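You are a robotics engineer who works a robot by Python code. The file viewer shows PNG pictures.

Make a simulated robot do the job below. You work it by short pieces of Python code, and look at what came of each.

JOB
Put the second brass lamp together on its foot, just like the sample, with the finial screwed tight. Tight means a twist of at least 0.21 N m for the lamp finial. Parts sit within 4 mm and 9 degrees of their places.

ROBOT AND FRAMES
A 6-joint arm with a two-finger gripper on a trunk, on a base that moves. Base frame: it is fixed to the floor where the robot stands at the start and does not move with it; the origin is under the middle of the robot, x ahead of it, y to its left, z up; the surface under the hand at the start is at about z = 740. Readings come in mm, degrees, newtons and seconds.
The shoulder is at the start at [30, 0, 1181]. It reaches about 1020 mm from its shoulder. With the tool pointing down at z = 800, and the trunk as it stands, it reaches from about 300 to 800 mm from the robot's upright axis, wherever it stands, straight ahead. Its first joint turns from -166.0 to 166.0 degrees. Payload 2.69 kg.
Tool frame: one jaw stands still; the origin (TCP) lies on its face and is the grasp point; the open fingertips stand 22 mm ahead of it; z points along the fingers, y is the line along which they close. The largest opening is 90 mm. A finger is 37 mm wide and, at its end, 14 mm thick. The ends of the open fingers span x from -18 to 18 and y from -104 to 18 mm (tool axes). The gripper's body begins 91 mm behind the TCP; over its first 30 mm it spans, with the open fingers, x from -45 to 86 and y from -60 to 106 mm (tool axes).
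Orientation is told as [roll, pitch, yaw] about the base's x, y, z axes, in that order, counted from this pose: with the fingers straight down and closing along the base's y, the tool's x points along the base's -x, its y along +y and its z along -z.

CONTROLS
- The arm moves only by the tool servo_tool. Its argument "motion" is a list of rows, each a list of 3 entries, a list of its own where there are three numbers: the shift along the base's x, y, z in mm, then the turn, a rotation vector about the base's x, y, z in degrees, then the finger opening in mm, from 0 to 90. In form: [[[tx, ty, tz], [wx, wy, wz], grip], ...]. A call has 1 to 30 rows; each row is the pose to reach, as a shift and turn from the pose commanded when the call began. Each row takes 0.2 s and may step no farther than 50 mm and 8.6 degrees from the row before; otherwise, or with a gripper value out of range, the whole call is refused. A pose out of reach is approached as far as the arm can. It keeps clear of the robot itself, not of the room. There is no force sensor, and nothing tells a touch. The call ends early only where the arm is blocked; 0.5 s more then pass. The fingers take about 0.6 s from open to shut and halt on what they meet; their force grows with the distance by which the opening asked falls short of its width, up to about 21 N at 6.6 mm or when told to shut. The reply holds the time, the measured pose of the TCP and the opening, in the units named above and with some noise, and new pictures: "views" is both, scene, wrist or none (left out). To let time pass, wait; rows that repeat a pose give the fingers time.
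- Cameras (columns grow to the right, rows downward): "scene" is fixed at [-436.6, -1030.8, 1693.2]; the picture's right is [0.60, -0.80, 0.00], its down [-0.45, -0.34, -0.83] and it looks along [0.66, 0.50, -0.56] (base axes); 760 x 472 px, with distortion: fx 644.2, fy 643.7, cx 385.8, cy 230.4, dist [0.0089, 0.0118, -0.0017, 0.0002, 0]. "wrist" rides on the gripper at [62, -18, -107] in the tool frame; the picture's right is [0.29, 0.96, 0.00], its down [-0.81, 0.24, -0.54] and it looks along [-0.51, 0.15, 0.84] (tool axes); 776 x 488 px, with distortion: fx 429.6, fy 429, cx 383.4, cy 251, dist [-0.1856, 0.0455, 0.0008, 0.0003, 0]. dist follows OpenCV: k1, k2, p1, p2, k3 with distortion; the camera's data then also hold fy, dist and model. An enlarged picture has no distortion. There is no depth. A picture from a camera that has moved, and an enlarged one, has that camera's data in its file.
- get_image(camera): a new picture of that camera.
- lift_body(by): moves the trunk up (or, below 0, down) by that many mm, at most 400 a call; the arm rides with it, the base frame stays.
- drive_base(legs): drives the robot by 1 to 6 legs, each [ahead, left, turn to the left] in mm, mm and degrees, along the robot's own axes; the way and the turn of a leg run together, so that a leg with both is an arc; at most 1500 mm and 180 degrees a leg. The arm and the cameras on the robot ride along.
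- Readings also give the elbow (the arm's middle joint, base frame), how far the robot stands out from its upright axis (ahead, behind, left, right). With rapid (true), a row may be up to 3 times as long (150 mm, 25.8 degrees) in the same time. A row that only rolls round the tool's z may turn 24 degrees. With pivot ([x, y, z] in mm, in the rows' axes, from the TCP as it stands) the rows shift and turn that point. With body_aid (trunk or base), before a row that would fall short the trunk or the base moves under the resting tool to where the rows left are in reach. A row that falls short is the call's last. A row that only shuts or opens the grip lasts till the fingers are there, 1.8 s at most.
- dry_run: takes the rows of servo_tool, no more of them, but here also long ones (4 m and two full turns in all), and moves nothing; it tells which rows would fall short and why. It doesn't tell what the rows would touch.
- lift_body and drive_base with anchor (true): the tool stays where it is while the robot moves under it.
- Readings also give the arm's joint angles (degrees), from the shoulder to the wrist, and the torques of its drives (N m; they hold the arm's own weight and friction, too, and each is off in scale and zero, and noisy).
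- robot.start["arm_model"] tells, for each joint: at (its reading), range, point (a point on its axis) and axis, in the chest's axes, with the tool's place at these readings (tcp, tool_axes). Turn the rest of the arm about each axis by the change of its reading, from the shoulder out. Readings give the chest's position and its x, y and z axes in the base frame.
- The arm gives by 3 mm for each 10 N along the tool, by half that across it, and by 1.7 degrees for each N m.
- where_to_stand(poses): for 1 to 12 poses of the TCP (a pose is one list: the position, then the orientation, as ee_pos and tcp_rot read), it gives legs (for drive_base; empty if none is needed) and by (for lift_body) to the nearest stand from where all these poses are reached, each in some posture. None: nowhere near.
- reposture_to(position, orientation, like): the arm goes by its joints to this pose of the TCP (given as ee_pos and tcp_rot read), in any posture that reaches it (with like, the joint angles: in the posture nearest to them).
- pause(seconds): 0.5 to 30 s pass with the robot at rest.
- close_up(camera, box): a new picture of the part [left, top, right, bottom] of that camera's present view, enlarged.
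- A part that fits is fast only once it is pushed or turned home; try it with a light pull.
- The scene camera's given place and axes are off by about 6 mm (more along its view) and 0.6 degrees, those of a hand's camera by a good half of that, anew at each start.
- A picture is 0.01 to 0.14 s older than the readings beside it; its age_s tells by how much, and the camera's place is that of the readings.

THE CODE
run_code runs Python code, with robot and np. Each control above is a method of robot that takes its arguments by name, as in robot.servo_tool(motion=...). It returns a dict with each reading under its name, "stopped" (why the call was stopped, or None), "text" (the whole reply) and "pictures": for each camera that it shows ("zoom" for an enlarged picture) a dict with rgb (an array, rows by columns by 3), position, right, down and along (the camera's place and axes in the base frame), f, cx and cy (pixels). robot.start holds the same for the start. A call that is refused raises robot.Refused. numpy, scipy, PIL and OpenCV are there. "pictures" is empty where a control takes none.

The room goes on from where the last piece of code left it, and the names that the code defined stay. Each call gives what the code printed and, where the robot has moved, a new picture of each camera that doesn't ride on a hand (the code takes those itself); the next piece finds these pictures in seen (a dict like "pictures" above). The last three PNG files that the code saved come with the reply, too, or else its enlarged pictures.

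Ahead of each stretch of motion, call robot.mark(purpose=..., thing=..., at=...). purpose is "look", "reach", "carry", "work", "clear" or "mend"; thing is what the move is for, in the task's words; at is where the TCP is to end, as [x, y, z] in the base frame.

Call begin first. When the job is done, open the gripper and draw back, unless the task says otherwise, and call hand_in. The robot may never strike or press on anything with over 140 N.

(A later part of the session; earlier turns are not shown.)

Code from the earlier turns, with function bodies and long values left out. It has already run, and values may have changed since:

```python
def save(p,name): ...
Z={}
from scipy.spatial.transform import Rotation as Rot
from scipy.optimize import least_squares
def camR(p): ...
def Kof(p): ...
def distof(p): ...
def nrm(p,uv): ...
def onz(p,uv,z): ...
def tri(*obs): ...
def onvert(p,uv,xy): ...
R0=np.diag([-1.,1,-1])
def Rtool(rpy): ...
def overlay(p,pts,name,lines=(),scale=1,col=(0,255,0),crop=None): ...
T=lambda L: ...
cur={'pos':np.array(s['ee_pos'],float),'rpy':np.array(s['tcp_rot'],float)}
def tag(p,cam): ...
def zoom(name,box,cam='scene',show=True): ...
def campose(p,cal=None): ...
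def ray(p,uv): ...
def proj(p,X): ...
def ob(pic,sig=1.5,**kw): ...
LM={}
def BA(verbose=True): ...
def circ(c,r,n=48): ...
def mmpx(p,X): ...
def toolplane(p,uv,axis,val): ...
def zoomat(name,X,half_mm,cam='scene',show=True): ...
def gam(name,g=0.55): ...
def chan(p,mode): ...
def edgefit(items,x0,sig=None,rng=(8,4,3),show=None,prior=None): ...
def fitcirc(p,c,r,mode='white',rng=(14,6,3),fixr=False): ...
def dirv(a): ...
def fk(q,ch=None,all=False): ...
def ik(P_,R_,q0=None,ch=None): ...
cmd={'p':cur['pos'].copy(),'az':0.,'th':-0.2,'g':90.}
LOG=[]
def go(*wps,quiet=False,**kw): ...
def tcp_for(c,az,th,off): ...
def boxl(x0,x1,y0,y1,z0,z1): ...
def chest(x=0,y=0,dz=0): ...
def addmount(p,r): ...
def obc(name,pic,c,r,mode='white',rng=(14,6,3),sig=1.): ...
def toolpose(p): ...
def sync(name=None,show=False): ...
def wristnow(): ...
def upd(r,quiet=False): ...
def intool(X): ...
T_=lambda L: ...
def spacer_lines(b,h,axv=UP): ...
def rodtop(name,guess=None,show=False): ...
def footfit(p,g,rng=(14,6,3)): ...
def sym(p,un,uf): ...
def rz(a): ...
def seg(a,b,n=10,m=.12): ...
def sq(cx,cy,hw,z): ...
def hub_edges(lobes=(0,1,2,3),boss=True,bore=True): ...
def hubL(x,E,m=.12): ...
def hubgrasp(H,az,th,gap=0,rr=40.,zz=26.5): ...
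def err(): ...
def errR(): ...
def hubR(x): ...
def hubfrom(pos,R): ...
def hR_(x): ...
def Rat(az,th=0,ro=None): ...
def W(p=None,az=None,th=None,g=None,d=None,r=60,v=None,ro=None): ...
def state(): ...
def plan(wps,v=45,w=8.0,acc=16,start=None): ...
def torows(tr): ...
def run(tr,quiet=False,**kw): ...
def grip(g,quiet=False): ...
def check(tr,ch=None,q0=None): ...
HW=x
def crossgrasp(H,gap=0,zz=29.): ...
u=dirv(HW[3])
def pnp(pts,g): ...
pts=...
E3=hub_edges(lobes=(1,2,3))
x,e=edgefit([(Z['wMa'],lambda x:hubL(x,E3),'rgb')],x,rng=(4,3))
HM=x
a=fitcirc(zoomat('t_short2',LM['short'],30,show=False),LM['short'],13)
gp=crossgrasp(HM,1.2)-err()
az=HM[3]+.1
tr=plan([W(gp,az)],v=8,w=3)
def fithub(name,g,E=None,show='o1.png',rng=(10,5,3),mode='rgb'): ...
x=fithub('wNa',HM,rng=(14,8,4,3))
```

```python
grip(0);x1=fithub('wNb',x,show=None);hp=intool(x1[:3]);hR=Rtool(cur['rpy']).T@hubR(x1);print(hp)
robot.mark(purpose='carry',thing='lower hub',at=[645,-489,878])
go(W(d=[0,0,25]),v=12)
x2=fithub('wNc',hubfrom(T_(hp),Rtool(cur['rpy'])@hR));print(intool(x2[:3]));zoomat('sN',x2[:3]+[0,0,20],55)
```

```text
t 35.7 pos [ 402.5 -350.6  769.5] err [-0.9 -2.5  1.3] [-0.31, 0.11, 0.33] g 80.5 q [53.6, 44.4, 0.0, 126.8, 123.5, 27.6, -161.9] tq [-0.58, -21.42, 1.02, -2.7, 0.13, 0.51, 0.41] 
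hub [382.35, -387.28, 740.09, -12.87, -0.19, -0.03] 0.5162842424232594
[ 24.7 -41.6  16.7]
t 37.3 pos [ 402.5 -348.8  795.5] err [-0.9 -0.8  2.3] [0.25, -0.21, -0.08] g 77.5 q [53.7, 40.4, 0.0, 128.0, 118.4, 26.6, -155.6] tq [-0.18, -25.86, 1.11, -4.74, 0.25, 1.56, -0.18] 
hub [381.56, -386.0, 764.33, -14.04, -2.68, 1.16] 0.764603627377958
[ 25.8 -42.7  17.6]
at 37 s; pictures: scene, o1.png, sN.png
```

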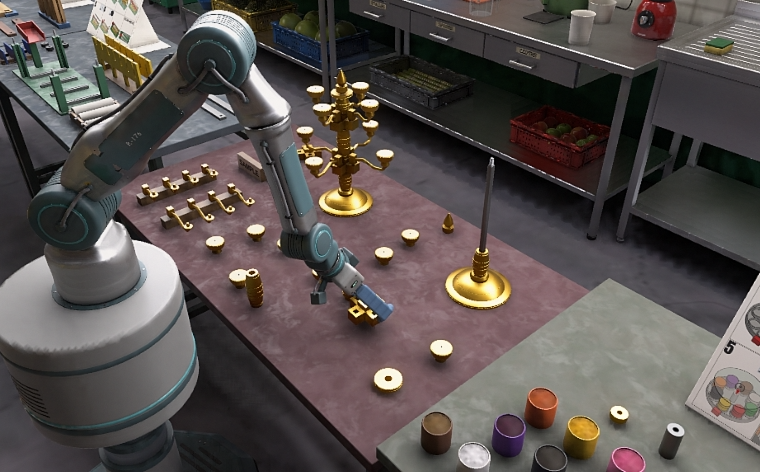

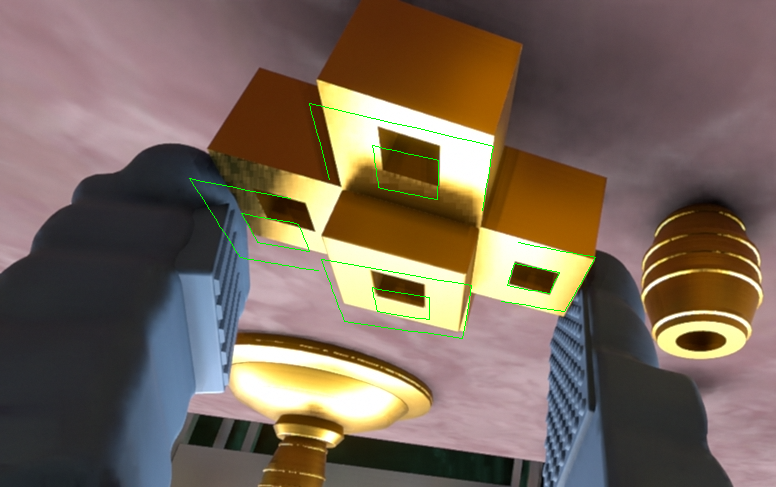

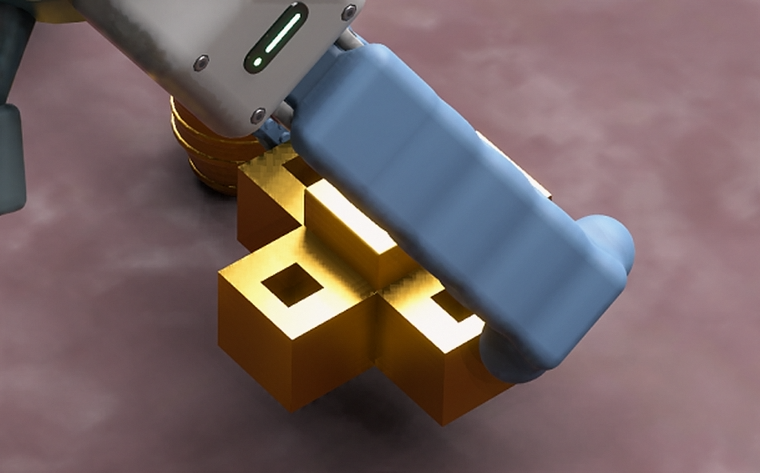

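```python
pts=[('wNc',l,uv) for l,uv in [([-39,-13.75,24],(318,80)),([-39,13.75,24],(494,136)),([-13.75,-39,24],(209,150)),([-13.75,-39,0],(260,68)),([-13.75,-13.75,36],(323,235)),([-13.75,13.75,36],(465,275)),([13.75,13.75,36],(460,331)),([13.75,-13.75,36],(342,303)),([-13.75,39,24],(594,256)),([13.75,39,24],(565,311)),([-13.75,39,0],(607,178)),([-39,13.75,0],(521,43))]]
x,e=pnp(pts,x2);print(np.round(x,2).tolist(),e)
E4=hub_edges(lobes=(1,2))
x=fithub('wNd',x,E4,rng=(4,3));print(intool(x[:3]),intool(x[:3]+hubR(x)@[0,-39,24]),intool(x[:3]+hubR(x)@[0,39,24]))
overlay(Z['sN'],[],'o2.png',hubL(x,E3,0))
zoom('wNe',[20,40,220,260],'wrist');gam('wNe',.6)
```

```text
[383.15, -383.96, 760.5, -13.62, 2.9, -1.04] 2.9104380342262175
hub [382.68, -383.56, 761.02, -13.41, 3.45, -1.29] 0.46405166125366154
[ 27.3 -40.3  20.7] [ 14.6 -79.4   0.6] [14.  -1.4  0.5]
at 37 s; pictures: o1.png, o2.png, wNe.png
```

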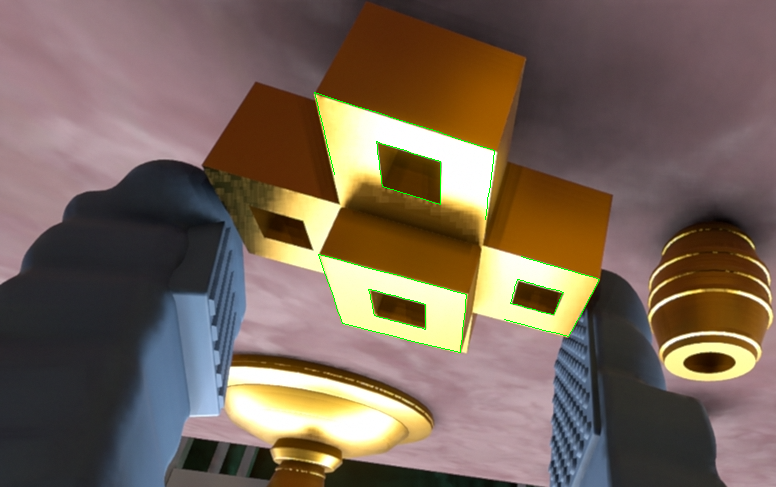

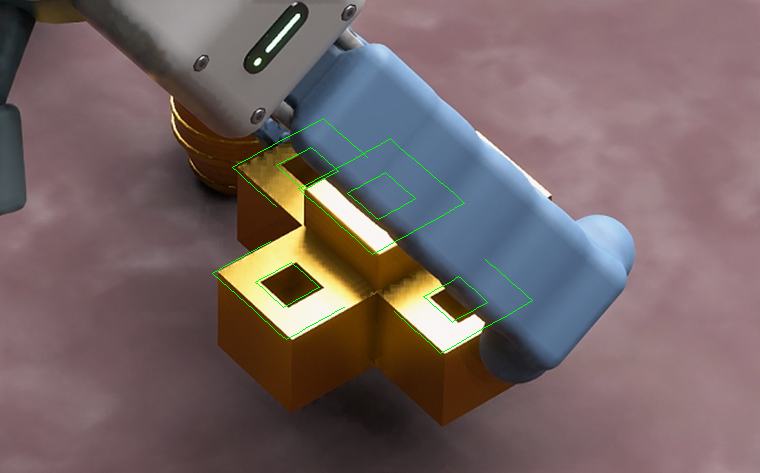

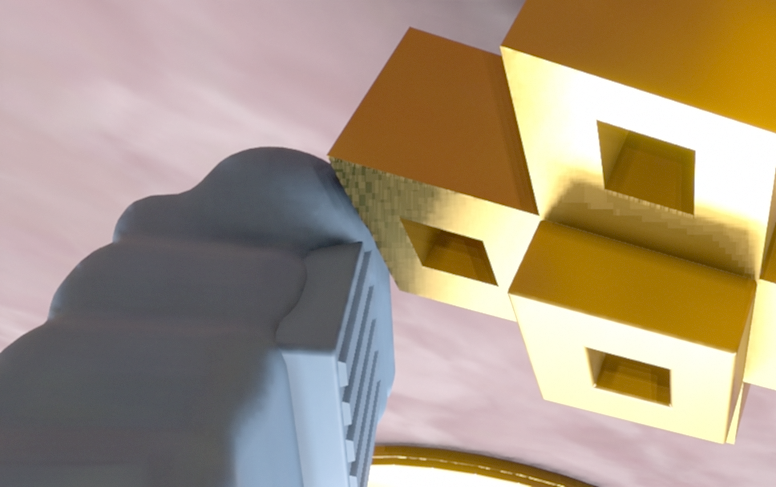

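```python
HN=x
def sphere(p,pts):
    D=np.array([ray(p,uv)[1] for uv in pts]);n=np.linalg.lstsq(D,np.ones(len(D)),rcond=None)[0];c=1/np.linalg.norm(n);return ray(p,pts[0])[0],n*c,np.sqrt(1-c*c)
o1,d1,s1=sphere(Z['wNe'],[(210,173),(235,154),(275,146),(305,151),(330,166),(350,192)])
o2,d2,s2=sphere(Z['sN'],[(481,335),(480,352),(488,369),(503,380),(522,383),(538,377)])
X,e=tri((Z['wNe'],proj(Z['wNe'],o1+100*d1)[0]),(Z['sN'],proj(Z['sN'],o2+1000*d2)[0]));print(X,e,intool(X),s1*np.linalg.norm(X-o1),s2*np.linalg.norm(X-o2))
print('in hub',hubR(HN).T@(X-HN[:3]))
for r_ in (8.5,9,10): Y=o1+d1*r_/s1;print(r_,intool(Y),hubR(HN).T@(Y-HN[:3]))
for l in LOG[-8:]: print(l['time_s'],l['gripper_width'],l['joint torques'])
```

```text
[ 371.3 -432.7  782.7] [0.6567963062475765, 0.6567963062474101] [ 13.9 -89.3   0.2] 8.016727897366911 8.692589385667388
in hub [  0.5 -48.9  24.8]
8.5 [ 11.4 -93.8   6.9] [  6.2 -53.4  20.6]
9 [  8.3 -98.2  13.6] [ 12.5 -57.8  16.6]
10 [   2.  -107.1   27.1] [ 25.2 -66.6   8.7]
26.4 27.6 [-0.56, -18.87, 0.85, -2.27, 0.27, 0.11, -0.29]
27.7 27.6 [-0.07, -21.64, 0.95, -5.54, 0.12, -0.05, 0.1]
30.7 27.6 [0.72, -25.68, 1.5, -4.63, 0.18, -0.39, 0.11]
31.5 89.6 [1.06, -22.11, 0.92, -4.94, 0.08, -0.47, 0.06]
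33.5 89.6 [0.83, -23.12, 1.43, -3.38, 0.17, 0.79, 0.03]
34.8 89.6 [0.61, -22.29, 0.9, -3.09, 0.13, 0.84, 0.0]
35.7 80.5 [-0.58, -21.42, 1.02, -2.7, 0.13, 0.51, 0.41]
37.3 77.5 [-0.18, -25.86, 1.11, -4.74, 0.25, 1.56, -0.18]
at 37 s; pictures: none, as the robot has not moved
```

```python
hp=intool(HN[:3]);hR=Rtool(cur['rpy']).T@hubR(HN)
def hubnow(name,show=None,rng=(8,4,3)):
    global hp,hR
    x=fithub(name,hubfrom(T_(hp),Rtool(cur['rpy'])@hR),E4,show=show,rng=rng);n=intool(x[:3]);R=Rtool(cur['rpy']).T@hubR(x)
    print(' in tool',np.round(n,2).tolist(),'change',np.round(n-hp,2).tolist(),Rot.from_matrix(R@hR.T).as_rotvec(degrees=True).round(2).tolist());hp,hR=n,R;return x
upd(robot.pause(seconds=3));x=hubnow('wNf','o1.png')
```

```text
t 40.3 pos [ 402.5 -348.8  795.5] err [-0.9 -0.8  2.3] [0.28, -0.2, -0.11] g 77.5 q [53.7, 40.5, 0.0, 128.0, 118.3, 26.6, -155.5] tq [0.0, -25.16, 1.13, -4.84, 0.2, 1.55, -0.06] 
hub [382.64, -383.63, 760.96, -13.48, 3.37, -1.28] 0.5059159373366319
 in tool [27.26, -40.33, 20.76] change [0.0, -0.08, 0.03] [0.11, -0.03, -0.03]
at 40 s; pictures: scene, o1.png
```

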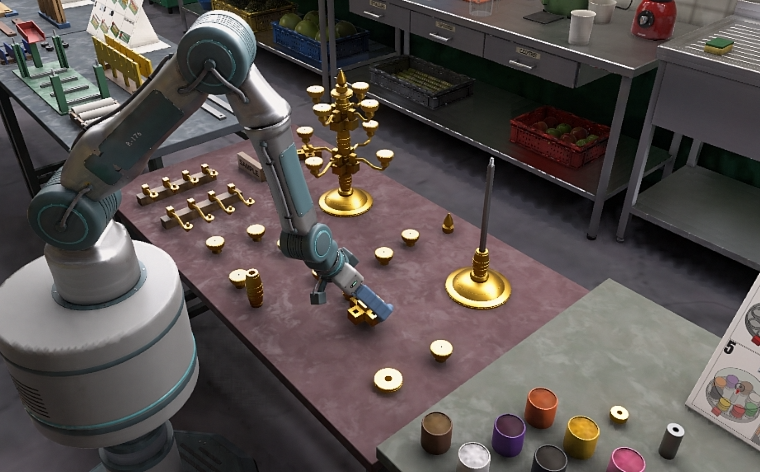

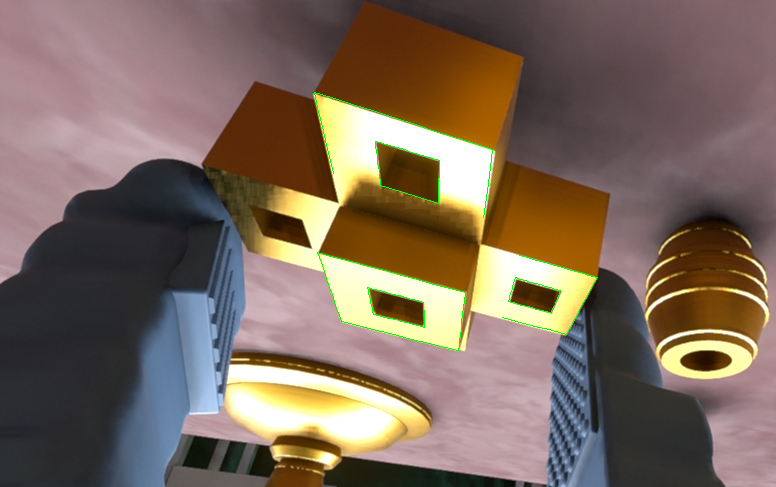

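```python
def rodedges(x,zs,ks,a=None):
    a=x[3] if a is None else a
    return [seg(np.r_[x[:2],0]+rz(x[2]+90*k)@[a/2,a/2,0]+[0,0,zs[0]],np.r_[x[:2],0]+rz(x[2]+90*k)@[a/2,a/2,0]+[0,0,zs[1]],40,0) for k in ks]
def fitrod(name,g,zs=(1015,1060),show=None):
    p=zoomat(name,[g[0],g[1],np.mean(zs)],32,show=False)
    x,e=edgefit([(p,lambda x:rodedges(x,zs,(1,2,3)),'rgb')],g,rng=(10,5,3),prior=[3,3,30,3]);print('rod',np.round(x,2).tolist(),e)
    if show: overlay(p,[],show,rodedges(x,zs,(1,2,3)))
    return x
a,p=rodtop('rt2',[624,-525,1079.3]);print(a)
RX=fitrod('re1',[a[0][0],a[0][1],-14.5,10],show='o2.png');fitrod('re2',RX,(900,945))
ROD=np.r_[a[0][:2],1079.3]
def pose_for(pos,R,hp,hR):
    Rt=R@hR.T;a=Rot.from_matrix(Rt@R0).as_euler('ZXY',degrees=True);return np.array(pos)-Rt@hp,a[0],-a[2],a[1]
hov,az,th,ro=pose_for(ROD+[0,0,16],rz(RX[2]),hp,hR);print(hov,az,th,ro)
go(W([410,-355,850],r=40,ro=1.5),W([450,-382,920],az,th,ro=ro),v=18,acc=5);x=hubnow('wOa','o1.png')
```

```text
(array([ 624. , -524.5, 1079.3]), np.float64(2.995244572327691), 0.19996915944292054)
rod [624.06, -524.57, -13.44, 10.07] 0.2778194366258635
rod [624.18, -524.81, -12.56, 9.68] 0.26266900146433914
[ 644.6 -487.8 1127.3] -13.033140253031267 32.6420597514456 -0.25221507980877045
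t 43.1 pos [ 448.7 -384.5  923.1] err [-1.3 -2.5  3.1] [0.13, 0.09, 0.12] g 77.5 q [50.3, 26.8, 0.0, 119.9, 72.9, 20.0, -104.7] tq [0.37, -25.01, 0.99, -8.1, 0.6, 0.15, -0.26] 
hub [428.08, -421.22, 891.04, -13.42, 0.18, 0.12] 0.506029087087821
 in tool [27.3, -40.31, 20.72] change [0.04, 0.02, -0.04] [0.02, 0.04, 0.11]
at 43 s; pictures: scene, o2.png, o1.png
```

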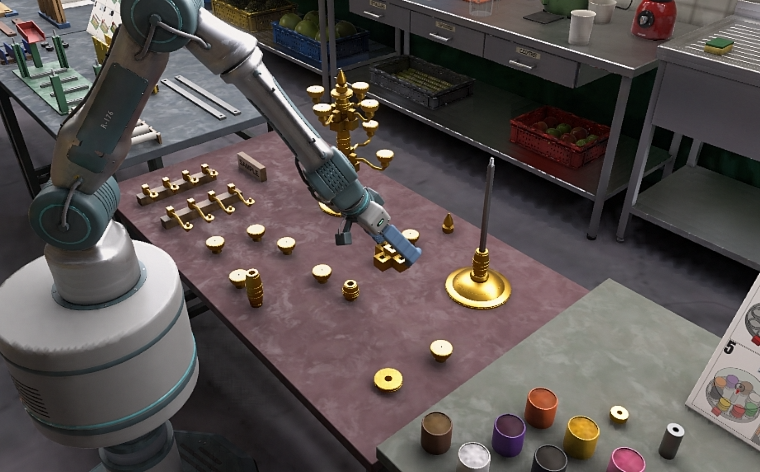

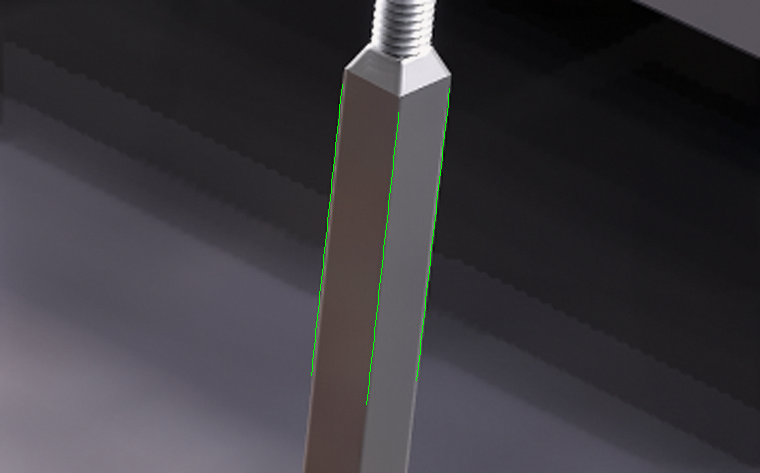

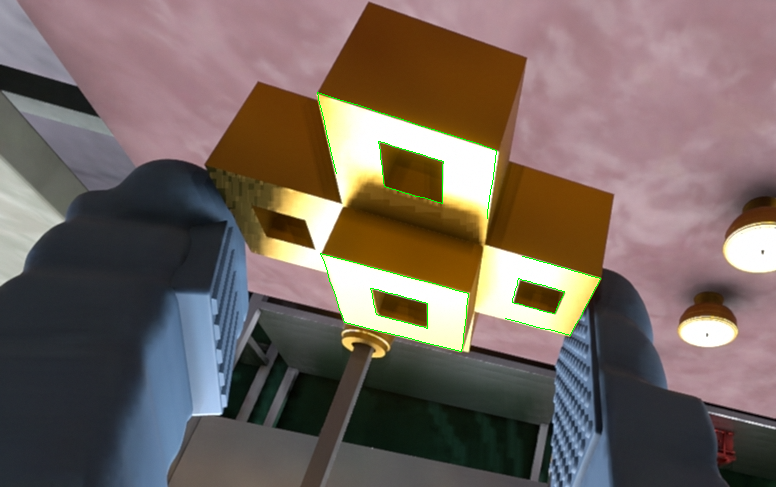

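```python
hov,az,th,ro=pose_for(ROD+[0,0,17],rz(-13),hp,hR)
tr=plan([W([560,-450,1138],az,th,ro=ro,r=70),W(hov-[0,-1,1])],v=24,acc=5);check(tr);run(tr)
x=hubnow('wPa');sync('wP',True)
ps=zoomat('sP',ROD+[0,0,20],42,show=False);overlay(ps,[x[:3]],'o2.png',hubL(x,E3+[(np.array(a)*[1,1,0],np.array(b)*[1,1,0]) for a,b in hub_edges(boss=False,bore=False)],0)+[np.array([x[:3],x[:3]-[0,0,60]])])
```

```text
rows 18 err 0.0 min [  42.7   23.5    0.    59.9   19.6   19.4 -102.6] max [ 49.4  40.2   0.  119.4  71.6  52.4 -38.6] step [0.7 3.2 0.  5.8 6.6 3.  7.5]
t 47.7 pos [ 642.4 -488.6 1128. ] err [-1.9 -2.   0.7] [-0.12, -0.28, 0.14] g 77.5 q [43.3, 39.3, 0.0, 61.3, 20.6, 51.8, -39.9] tq [-0.09, -33.67, 0.8, -11.91, 0.62, -1.63, -0.12] 
hub [622.27, -525.71, 1096.12, -12.93, -0.17, -0.21] 0.5500311222265309
 in tool [27.36, -40.34, 20.55] change [0.07, -0.04, -0.17] [0.09, 0.06, 0.02]
at 48 s; pictures: scene, wP.png, o2.png
```

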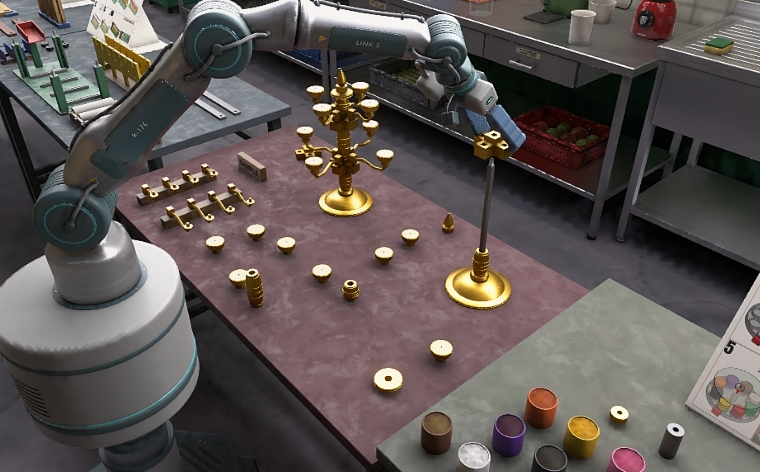

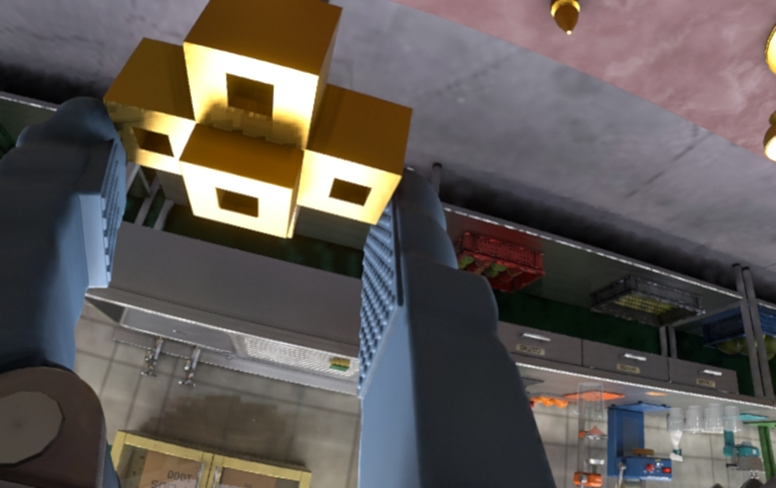

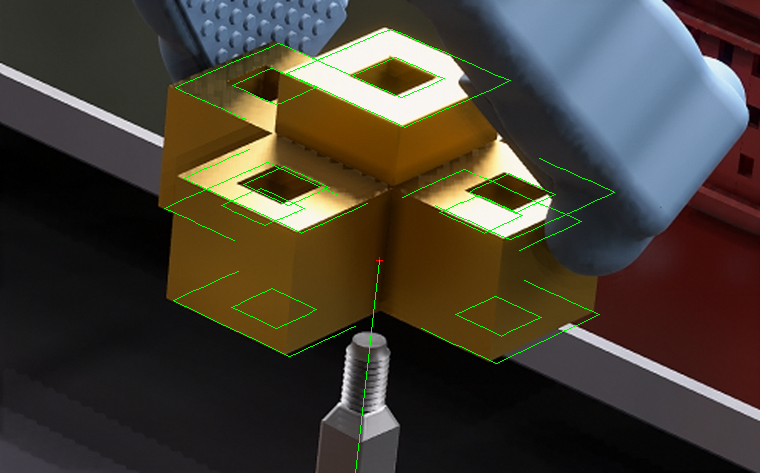

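```python
go(W(d=[1.8,.8,-6],r=3),W(d=[0,0,-9]),v=6);x=hubnow('wPb');print(x[:3]-ROD)
ps=zoomat('sP2',ROD+[0,0,5],42,show=False);overlay(ps,[x[:3]],'o2.png',hubL(x,E3,0)+[np.array([x[:3],x[:3]-[0,0,60]])])
```

```text
t 48.7 pos [ 645.9 -486.  1114.3] err [-0.2 -0.2  2. ] [0.02, -0.27, 0.08] g 77.5 q [43.1, 39.9, 0.0, 62.5, 21.0, 50.1, -40.4] tq [-0.32, -34.33, 0.81, -11.87, 0.84, -1.71, -0.2] 
hub [625.75, -522.99, 1082.27, -12.98, -0.03, -0.22] 0.5294524453969651
 in tool [27.34, -40.33, 20.59] change [-0.02, 0.01, 0.04] [-0.02, -0.02, -0.01]
[1.7 1.6 3. ]
at 49 s; pictures: scene, o2.png
```

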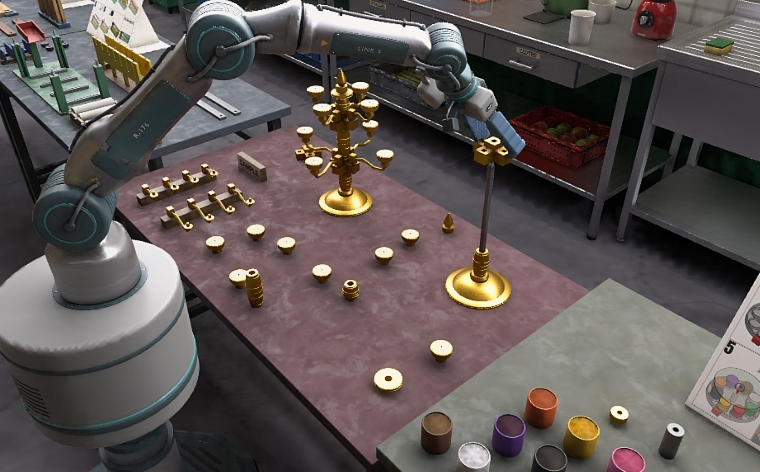

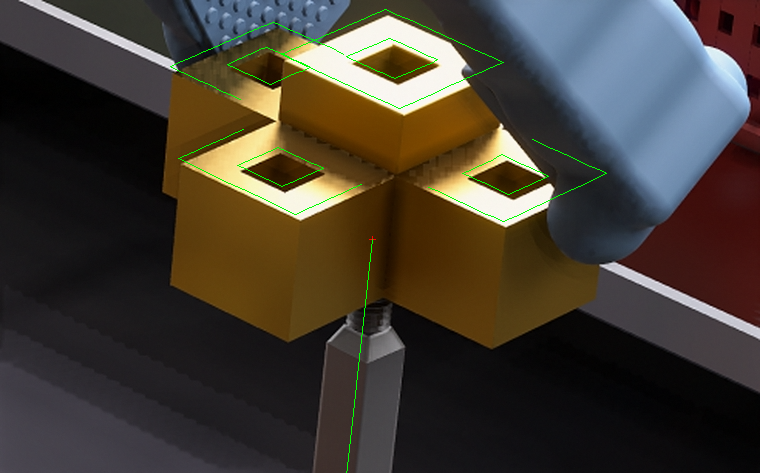

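```python
go(W(d=[-.6,-.5,-6],r=3),W(d=[0,0,-20],r=3),W(d=[0,0,-26],v=9),v=6);x=hubnow('wPc','o1.png');print(x[:3]-ROD)
ps=zoomat('sP3',ROD+[0,0,-25],50)
```

```text
t 50.8 pos [ 644.  -488.1 1060.8] err [-1.5 -1.8  0.6] [-0.1, -0.15, 0.07] g 77.5 q [43.2, 41.4, 0.0, 67.7, 23.3, 43.9, -43.9] tq [-2.93, -33.82, 0.95, -11.28, 1.2, -1.6, -0.23] 
hub [623.9, -525.24, 1028.97, -12.88, -0.23, -0.08] 0.5080420157865719
 in tool [27.22, -40.36, 20.68] change [-0.12, -0.03, 0.09] [0.02, 0.01, -0.13]
[ -0.1  -0.7 -50.3]
at 51 s; pictures: scene, o1.png, sP3.png
```

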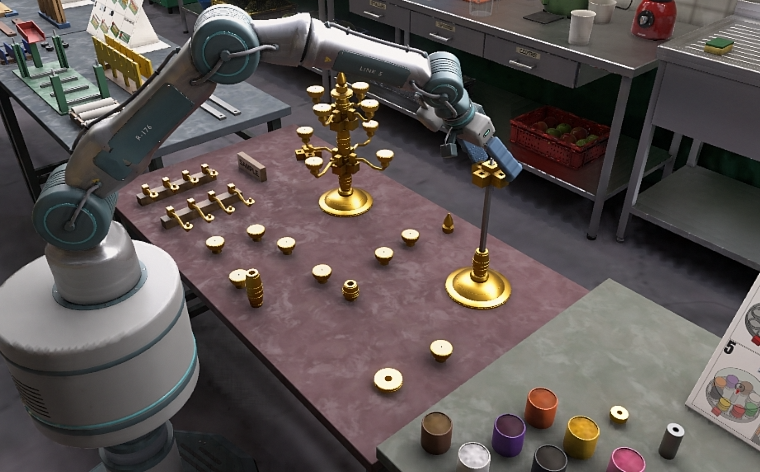

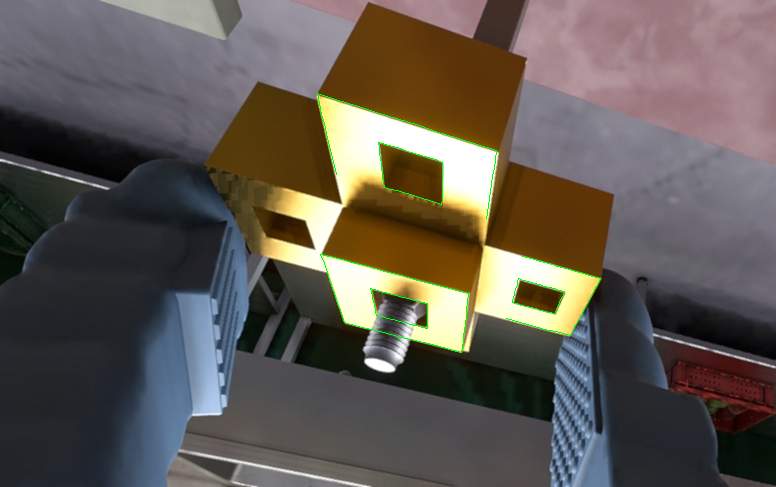

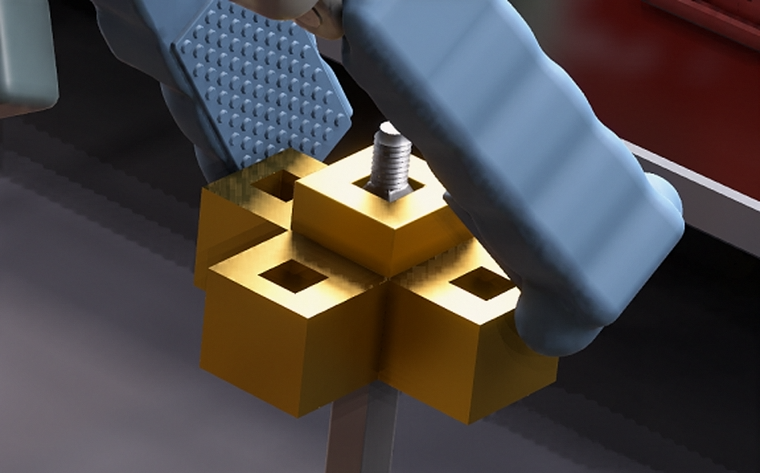

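```python
go(W(d=[-.3,-.3,-20],r=3),W(d=[0,0,-85]),v=13);x=hubnow('wPd',None);print(x[:3]-ROD)
ps=zoomat('sP4',[624,-524.5,1000],110);print(rodtop('rt3')[0])
```

```text
t 53.0 pos [ 645.2 -488.9  959.6] err [ 0.  -2.3  4.3] [0.16, -0.02, -0.18] g 77.5 q [43.1, 47.0, 0.0, 73.8, 29.4, 33.4, -51.6] tq [-2.53, -35.87, 0.93, -11.01, 0.91, -1.3, -0.19] 
hub [624.8, -525.69, 927.5, -13.19, 0.14, -0.05] 0.490444864855728
 in tool [27.34, -40.33, 20.67] change [0.12, 0.03, -0.01] [-0.08, -0.08, 0.11]
[   0.8   -1.1 -151.8]
(array([ 624.1, -524.6, 1079.3]), np.float64(2.9774935446141297), 0.1977656825089496)
at 53 s; pictures: scene, sP4.png
```

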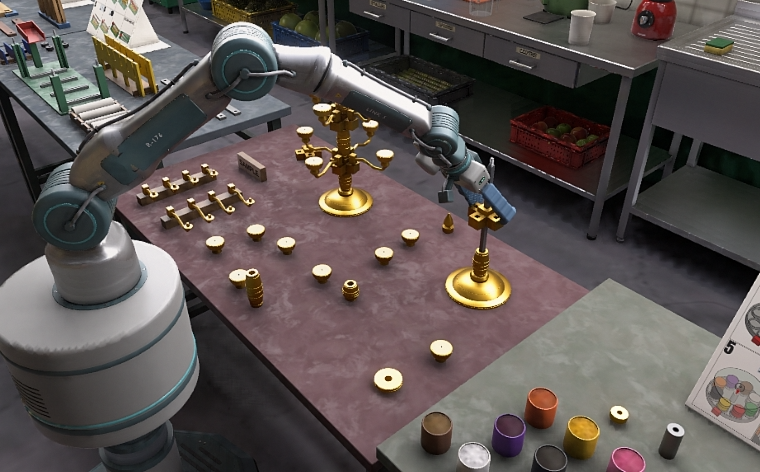

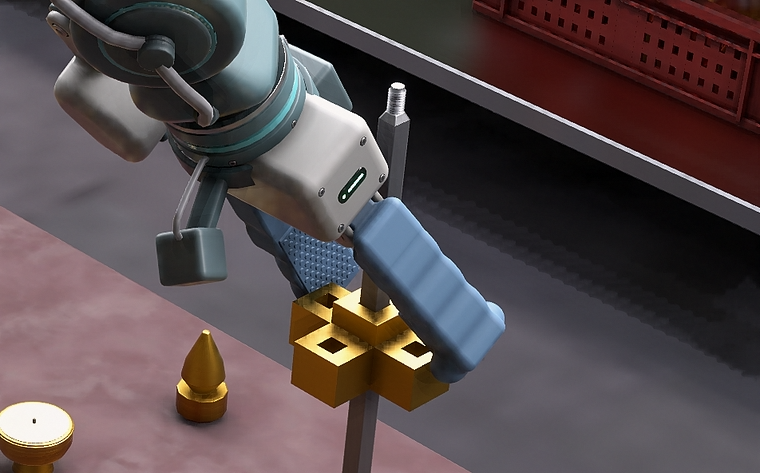

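```python
go(W(d=[0,0,-64],r=3),W(d=[0,0,-11.5],v=6),v=16);x=hubnow('wPe',None);print(x[:3])
Rt_=Rat(cmd['az'],cmd['th']);zt=Rt_[:,2]
robot.mark(purpose='clear',thing='lower hub',at=(cmd['p']-75*zt).tolist())
grip(90);x=fithub('wPf',x,E4,show='o1.png');zoomat('sP5',[624,-524.5,850],70)
```

```text
t 54.7 pos [ 644.7 -489.6  882. ] err [-0.5 -3.   2.2] [-0.02, 0.23, -0.41] g 77.5 q [43.0, 52.8, 0.0, 75.2, 35.6, 27.1, -58.7] tq [-4.81, -36.44, 1.28, -10.58, 1.07, -1.13, -0.32] 
hub [623.81, -526.42, 850.12, -13.43, -0.05, 0.24] 0.45535056981608774
 in tool [27.46, -40.35, 20.62] change [0.13, -0.02, -0.04] [0.02, 0.04, -0.0]
[ 623.8 -526.4  850.1]
t 55.5 pos [ 646.9 -488.3  882.1] err [ 1.7 -1.7  2.4] [-0.03, 0.22, 0.11] g 90.1 q [43.1, 53.1, 0.0, 74.7, 35.7, 27.6, -59.1] tq [0.33, -31.16, 1.49, -7.99, 0.53, -0.57, -0.07] 
hub [624.49, -525.69, 849.5, -13.22, -0.13, -0.01] 0.5061897992242663
at 55 s; pictures: scene, o1.png, sP5.png
```

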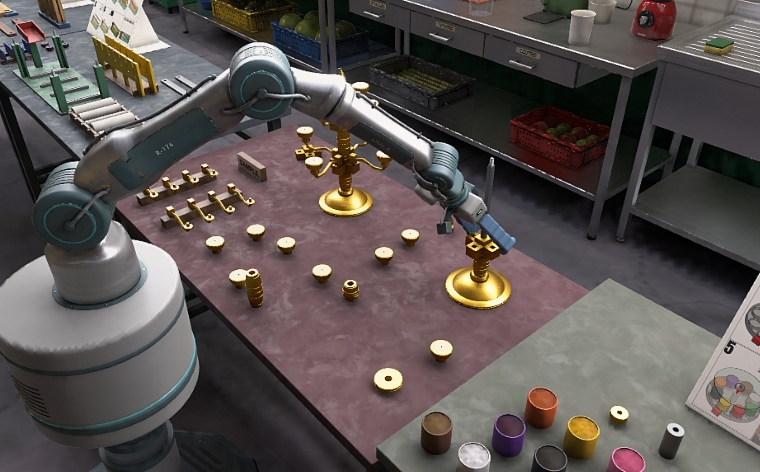

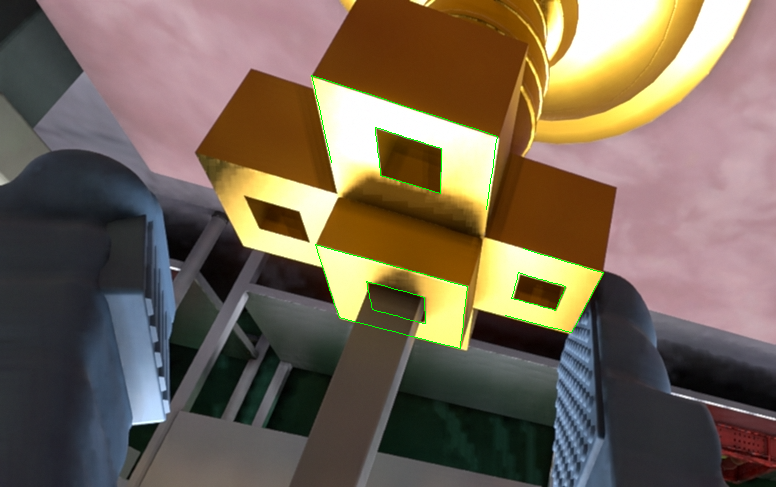

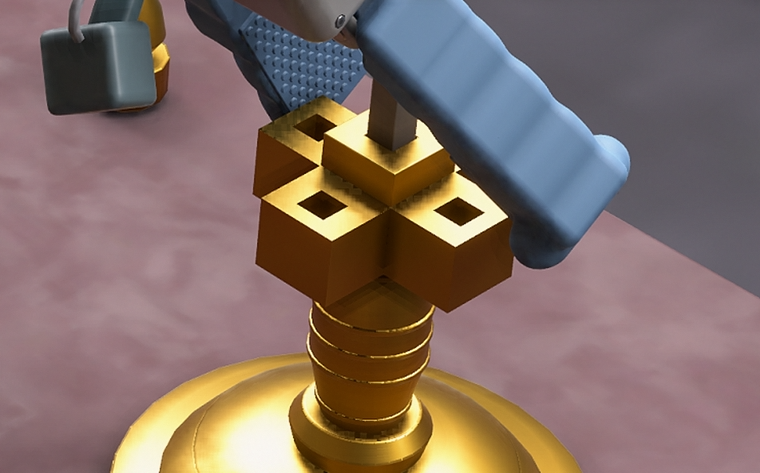

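```python
HUBL=np.array([624.3,-525.0,849.3,-13.2])
sd=BA(False)
def armdir(n): d=LM[n+'p']-LM[n+'h'];return np.degrees(np.arctan2(d[1],d[0]))
for n in ['L1','L2','L3','L4','S1','S2','S3','S4']: print(n,LM[n+'h'],armdir(n),np.linalg.norm((LM[n+'p']-LM[n+'h'])[:2]))
PHI=-102.7;ATH=7
def armgrasp(head,phi,gap=0,dz=0): return np.array(head)+7.6*dirv(phi)+(9.2+gap)*dirv(phi+270)+[0,0,-1.0+dz]
gp=armgrasp(LM['L4h'],PHI,3)
go(W(d=2.5*Rt_[:,1]-5*zt,r=3,v=8),W(d=-70*zt+[-10,0,0]),v=30,quiet=True)
robot.mark(purpose='reach',thing='long arm',at=gp.tolist())
tr=plan([W([500,-380,965],5,18,60,ro=0,r=120),W([440,-20,930],48,10,35,r=200),W(gp+[-15,-15,85],PHI+180,ATH,30,r=40),W(gp+[0,0,52])]);check(tr)
run(tr);sync('wQ',True)
```

```text
L1 [379.  254.6 790.7] -102.77557684853939 100.71263412513132
L2 [437.1 241.5 790.7] -102.63214218674047 100.6675179914369
L3 [495.7 227.8 790.7] -102.40855258777322 100.19873343928582
L4 [554.  214.8 790.7] -102.77333550276487 100.51816310543515
S1 [411.2 400.  790.6] -102.7259674227071 56.10107921667498
S2 [469.6 386.7 790.6] -102.36457082286958 55.18624626689848
S3 [528.3 373.9 790.7] -102.61871757692668 55.39118853610286
S4 [586.6 360.8 790.7] -102.80702011750063 55.48261831898348
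rows 20 err 0.0 min [-20.1  17.    0.   85.9  10.7  29.2 -73.2] max [ 45.2  41.8   0.  128.   35.4  38.  -61.7] step [6.1 4.1 0.  5.4 4.4 3.4 2.2]
t 61.9 pos [540.8 208.9 844. ] err [ 0.4 -1.2  2.3] [0.12, 0.33, 0.01] g 30.1 q [-19.6, 38.6, 0.0, 105.9, 11.7, 32.3, -67.5] tq [-0.03, -24.02, 1.32, -6.09, 0.07, -0.19, 0.14]
at 62 s; pictures: scene, wQ.png
```

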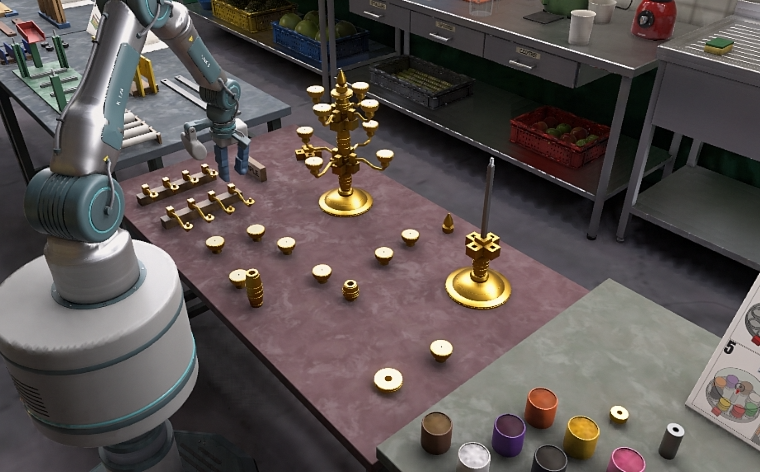

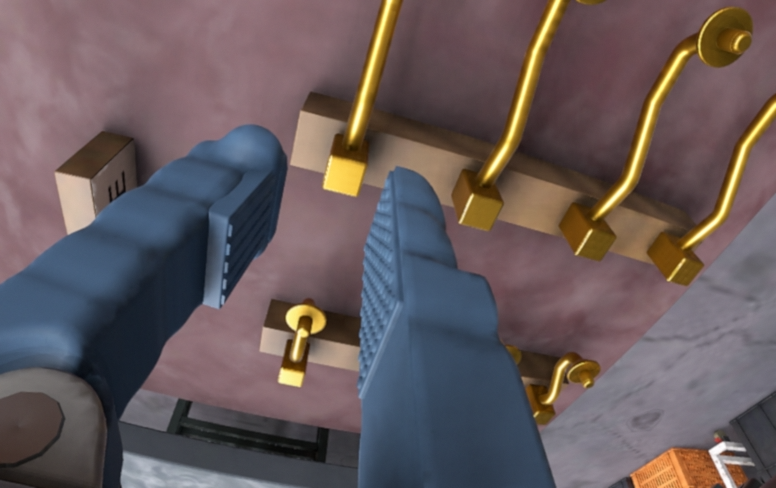

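```python
H=LM['L4h'].copy()
def head_lines(x,hw=8,h=25.5):
    R=rz(x[3]);top=np.array(sq(0,0,hw,0));bot=top-[0,0,h]
    return [top@R.T+x[:3],bot@R.T+x[:3]]+[np.array([top[i],bot[i]])@R.T+x[:3] for i in range(4)]
x=np.r_[H,PHI]
p=zoomat('wQa',H-[0,0,10],28,'wrist',show=False);overlay(p,[H],'o1.png',head_lines(x))
p=zoomat('sQa',H-[0,0,10],28,show=False);overlay(p,[H],'o2.png',head_lines(x))
zoomat('wQb',LM['L2p']-[0,0,10],32,'wrist')
```

```text
at 62 s; pictures: o1.png, o2.png, wQb.png
```

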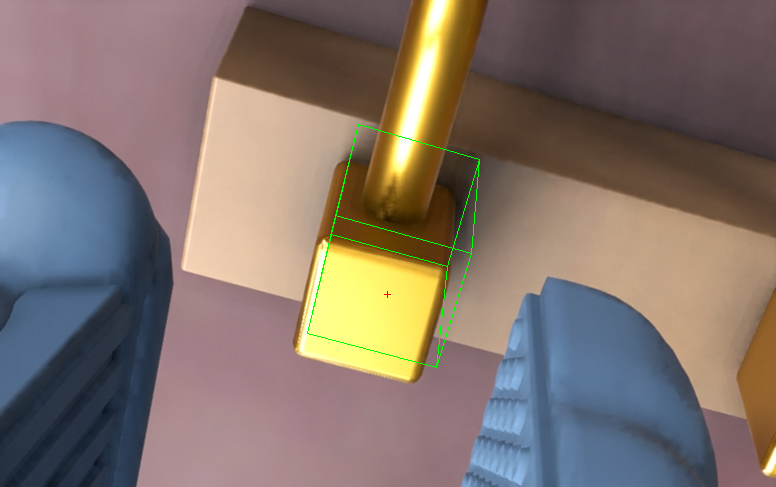

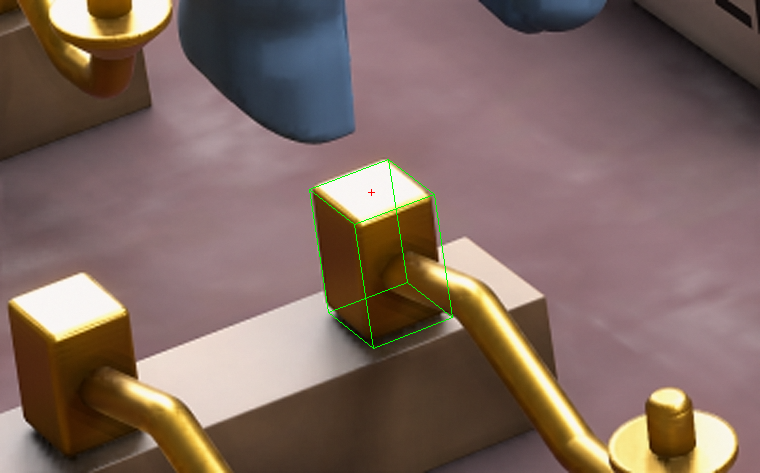

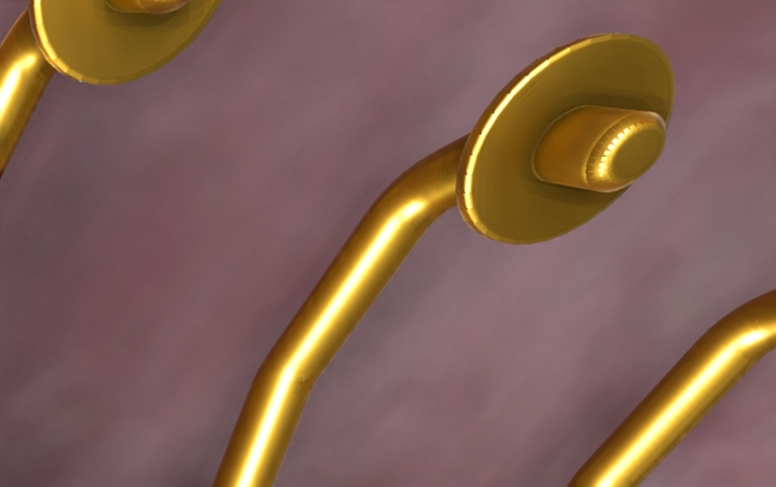

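```python
from scipy.spatial import ConvexHull
_sp=np.array([[np.cos(a)*np.cos(b),np.sin(a)*np.cos(b),np.sin(b)] for a in np.radians(np.arange(0,360,15)) for b in np.radians(np.arange(-75,90,15))]+[[0,0,1],[0,0,-1]])
def rbox(hw,z0,z1,r): return np.array([[sx*(hw-r),sy*(hw-r),z] for sx in(-1,1) for sy in(-1,1) for z in(z0+r,z1-r)])[:,None]+r*_sp[None]
def sil_pairs(p,pts_world):
    n=pts_world.shape[1];q=proj(p,pts_world.reshape(-1,3));hv=ConvexHull(q).vertices
    return [(a,b) for a,b in zip(hv,np.roll(hv,-1)) if a//n!=b//n]
def xR(x): return hubR(np.r_[x,0,0][:6])
def headmodel(p,x,dims=lambda x:(8,24,1.5),off=lambda x:np.zeros(3)):
    def pts(x): hw,h,r=dims(x);return (rbox(hw,-h,0,r)+off(x))@xR(x[:4]).T+x[:3]
    pr=sil_pairs(p,pts(x))
    def f(x): P_=pts(x).reshape(-1,3);return [seg(P_[a],P_[b],10,.05) for a,b in pr]
    return f
pw=[zoomat('wQh%d'%k,LM['L%dh'%(4-k)]-[0,0,10],22,'wrist',show=False) for k in range(4)]
x0=np.r_[onz(Z['wQa'],(370,309),791.5),PHI,8,24,1.5]
dims=lambda x:(x[4],x[5],x[6])
items=[(pw[k],headmodel(pw[k],x0,dims,lambda x,k=k:np.array([0,-60.*k,0])),'gold') for k in range(4)]
x,e=edgefit(items,x0,rng=(20,10,5,3),prior=[9,9,9,9,1,3,.3]);print(np.round(x,2).tolist(),e)
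overlay(pw[0],[x[:3]],'o1.png',items[0][1](x));overlay(pw[2],[],'o2.png',items[2][1](x))
ps=Z['sQa'];xs0=np.r_[H,PHI,8,24,1.5];f=headmodel(ps,xs0,dims);xs,e=edgefit([(ps,f,'gold')],xs0,rng=(8,4,3),prior=[9,9,.01,.01,1,3,.01]);print(np.round(xs,2).tolist(),e);overlay(ps,[],'o3.png',f(xs))
```

```text
[556.21, 217.36, 792.04, -102.47, 7.93, 25.41, 1.3] 0.5995065347263991
[554.41, 216.04, 790.67, -102.7, 8.01, 25.06, 1.5] 0.46393638519327435
at 62 s; pictures: o1.png, o2.png, o3.png
```

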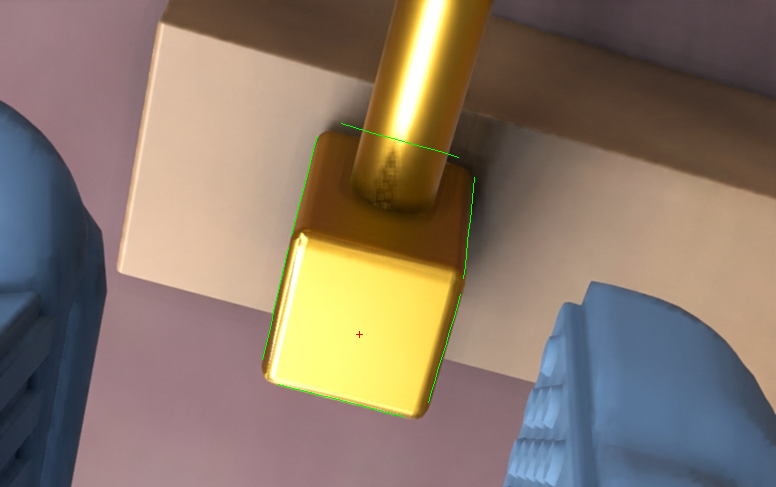

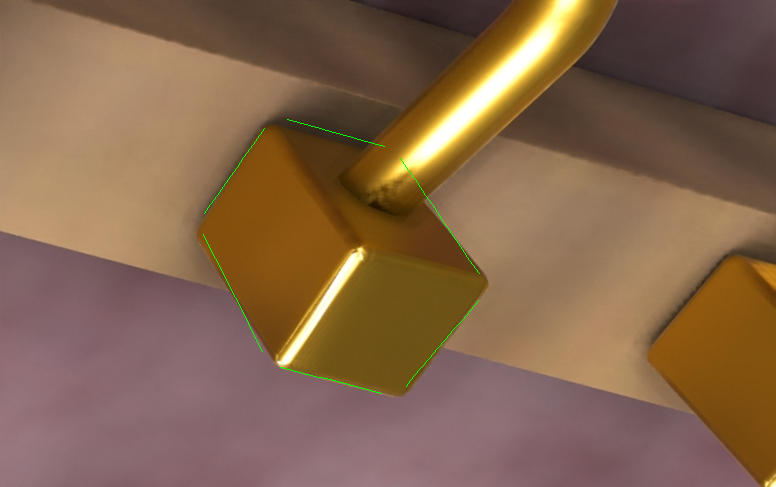

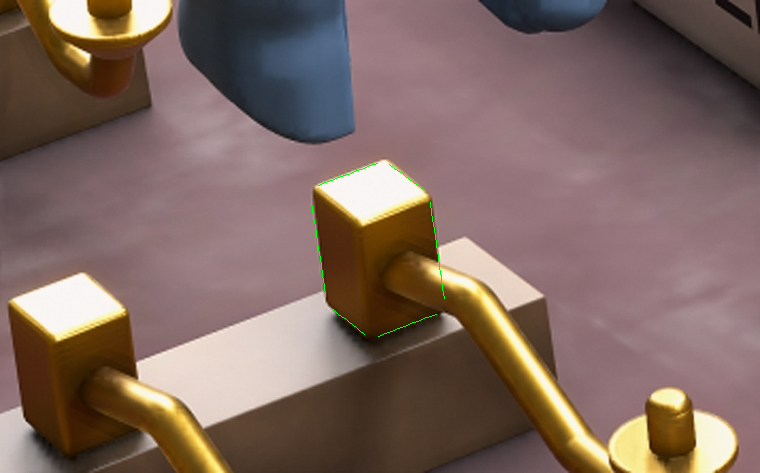

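```python
HD=x[:4].copy()
def headnow(name,g,show=None,rng=(12,6,3),prior=(6,6,6,.3)):
    p=zoomat(name,np.array(g[:3])-[0,0,10],22,'wrist',show=False);f=headmodel(p,g,lambda x:(8,25,1.5))
    x,e=edgefit([(p,f,'gold')],g,rng=rng,prior=list(prior));print('head',np.round(x,2).tolist(),round(e,2),'tool',intool(x[:3]))
    if show: overlay(p,[x[:3]],show,f(x))
    return x
gp=armgrasp(HD[:3],HD[3],2.0,1.2);d=gp-cur['pos'];print(d)
go(W(d=d*[1,1,0]+[0,0,-24],az=HD[3]+180,r=8),W(d=[0,0,d[2]+24],v=10),v=20)
x=headnow('wQc',HD,'o1.png');zoomat('sQc',HD[:3]-[0,0,10],32)
```

```text
[  2.8   3.5 -51.7]
t 63.2 pos [543.  211.7 789.8] err [-0.3 -1.9 -0.2] [0.19, 0.37, -0.22] g 30.1 q [-19.8, 44.8, 0.0, 104.9, 13.7, 27.3, -69.5] tq [-0.28, -26.07, 0.91, -5.99, 0.1, -0.24, 0.01] 
head [556.03, 218.61, 790.27, -102.01] 0.47 tool [ -9.6 -11.2   0.6]
at 63 s; pictures: scene, o1.png, sQc.png
```

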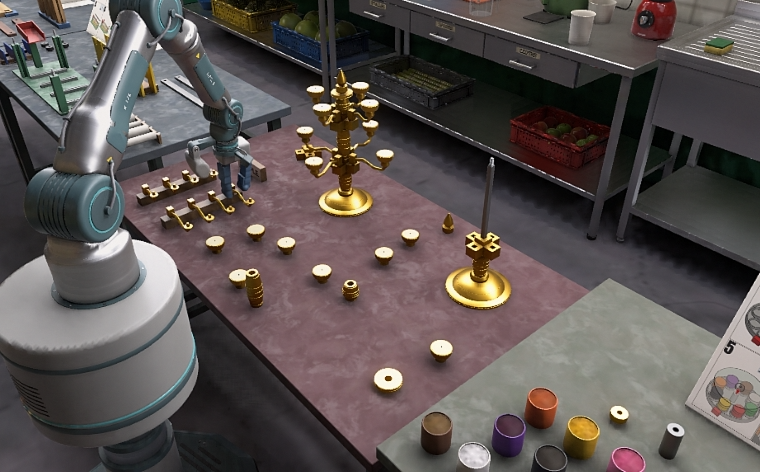

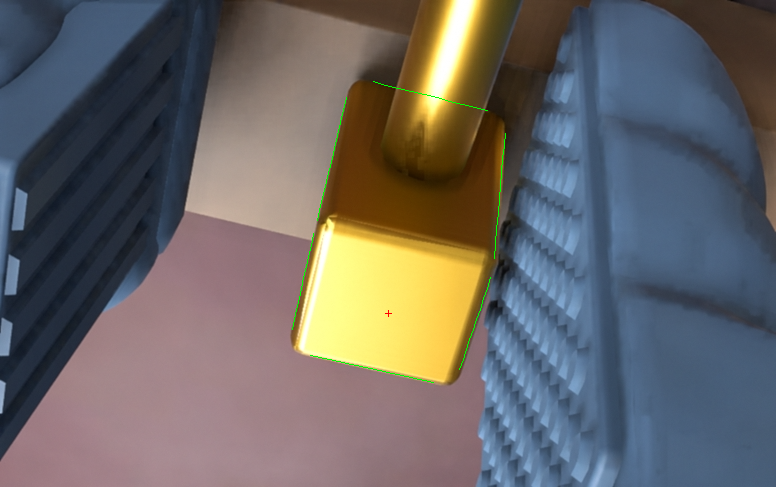

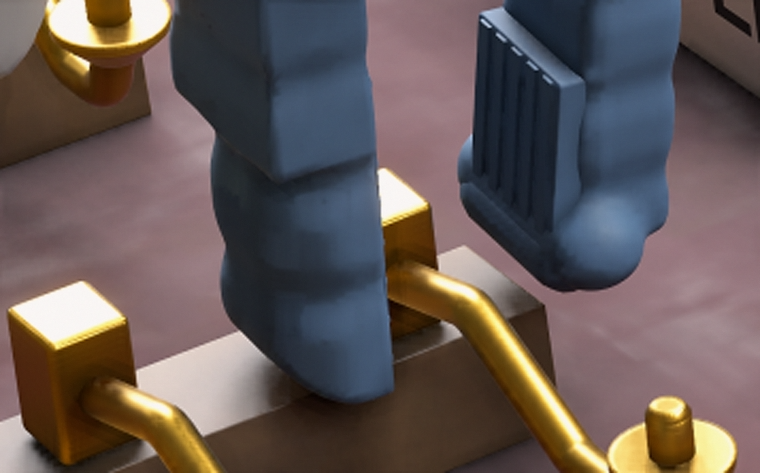

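```python
Rt_=Rat(cmd['az'],cmd['th'])
a=state();a[:3]+=-1.8*Rt_[:,1]+[0,0,-.5];a[5]=22;b=a.copy();b[5]=0
run([a,b,b,b]);x=headnow('wQd',x);hp=intool(x[:3])
robot.mark(purpose='carry',thing='long arm',at=[592,-508,898])
go(W(d=[0,0,22],v=8,r=3),W(d=[0,0,23],v=14))
x=headnow('wQe',np.r_[T_(hp),x[3]],'o1.png');zoomat('sQe',x[:3]+30*dirv(PHI)-[0,0,25],50);sync('wQf',True)
```

```text
t 64.3 pos [545.5 211.3 791.8] err [ 0.5 -1.8  2.3] [0.14, 0.1, -0.25] g 15.5 q [-19.7, 44.7, 0.0, 104.7, 13.4, 27.2, -69.3] tq [-0.3, -25.63, 0.79, -5.92, 0.1, -0.13, 0.09] 
head [556.65, 221.84, 787.97, -102.14] 0.41 tool [-12.1  -8.6   5.3]
t 65.7 pos [547.4 211.  836. ] err [ 2.4 -2.2  1.6] [0.11, 0.06, -0.28] g 15.5 q [-19.8, 39.9, 0.0, 104.9, 11.6, 31.8, -67.2] tq [0.27, -25.91, 0.47, -5.86, 0.23, -0.21, -0.04] 
head [558.67, 222.06, 831.67, -101.81] 0.43 tool [-12.7  -8.5   6. ]
at 66 s; pictures: scene, o1.png, sQe.png, wQf.png
```

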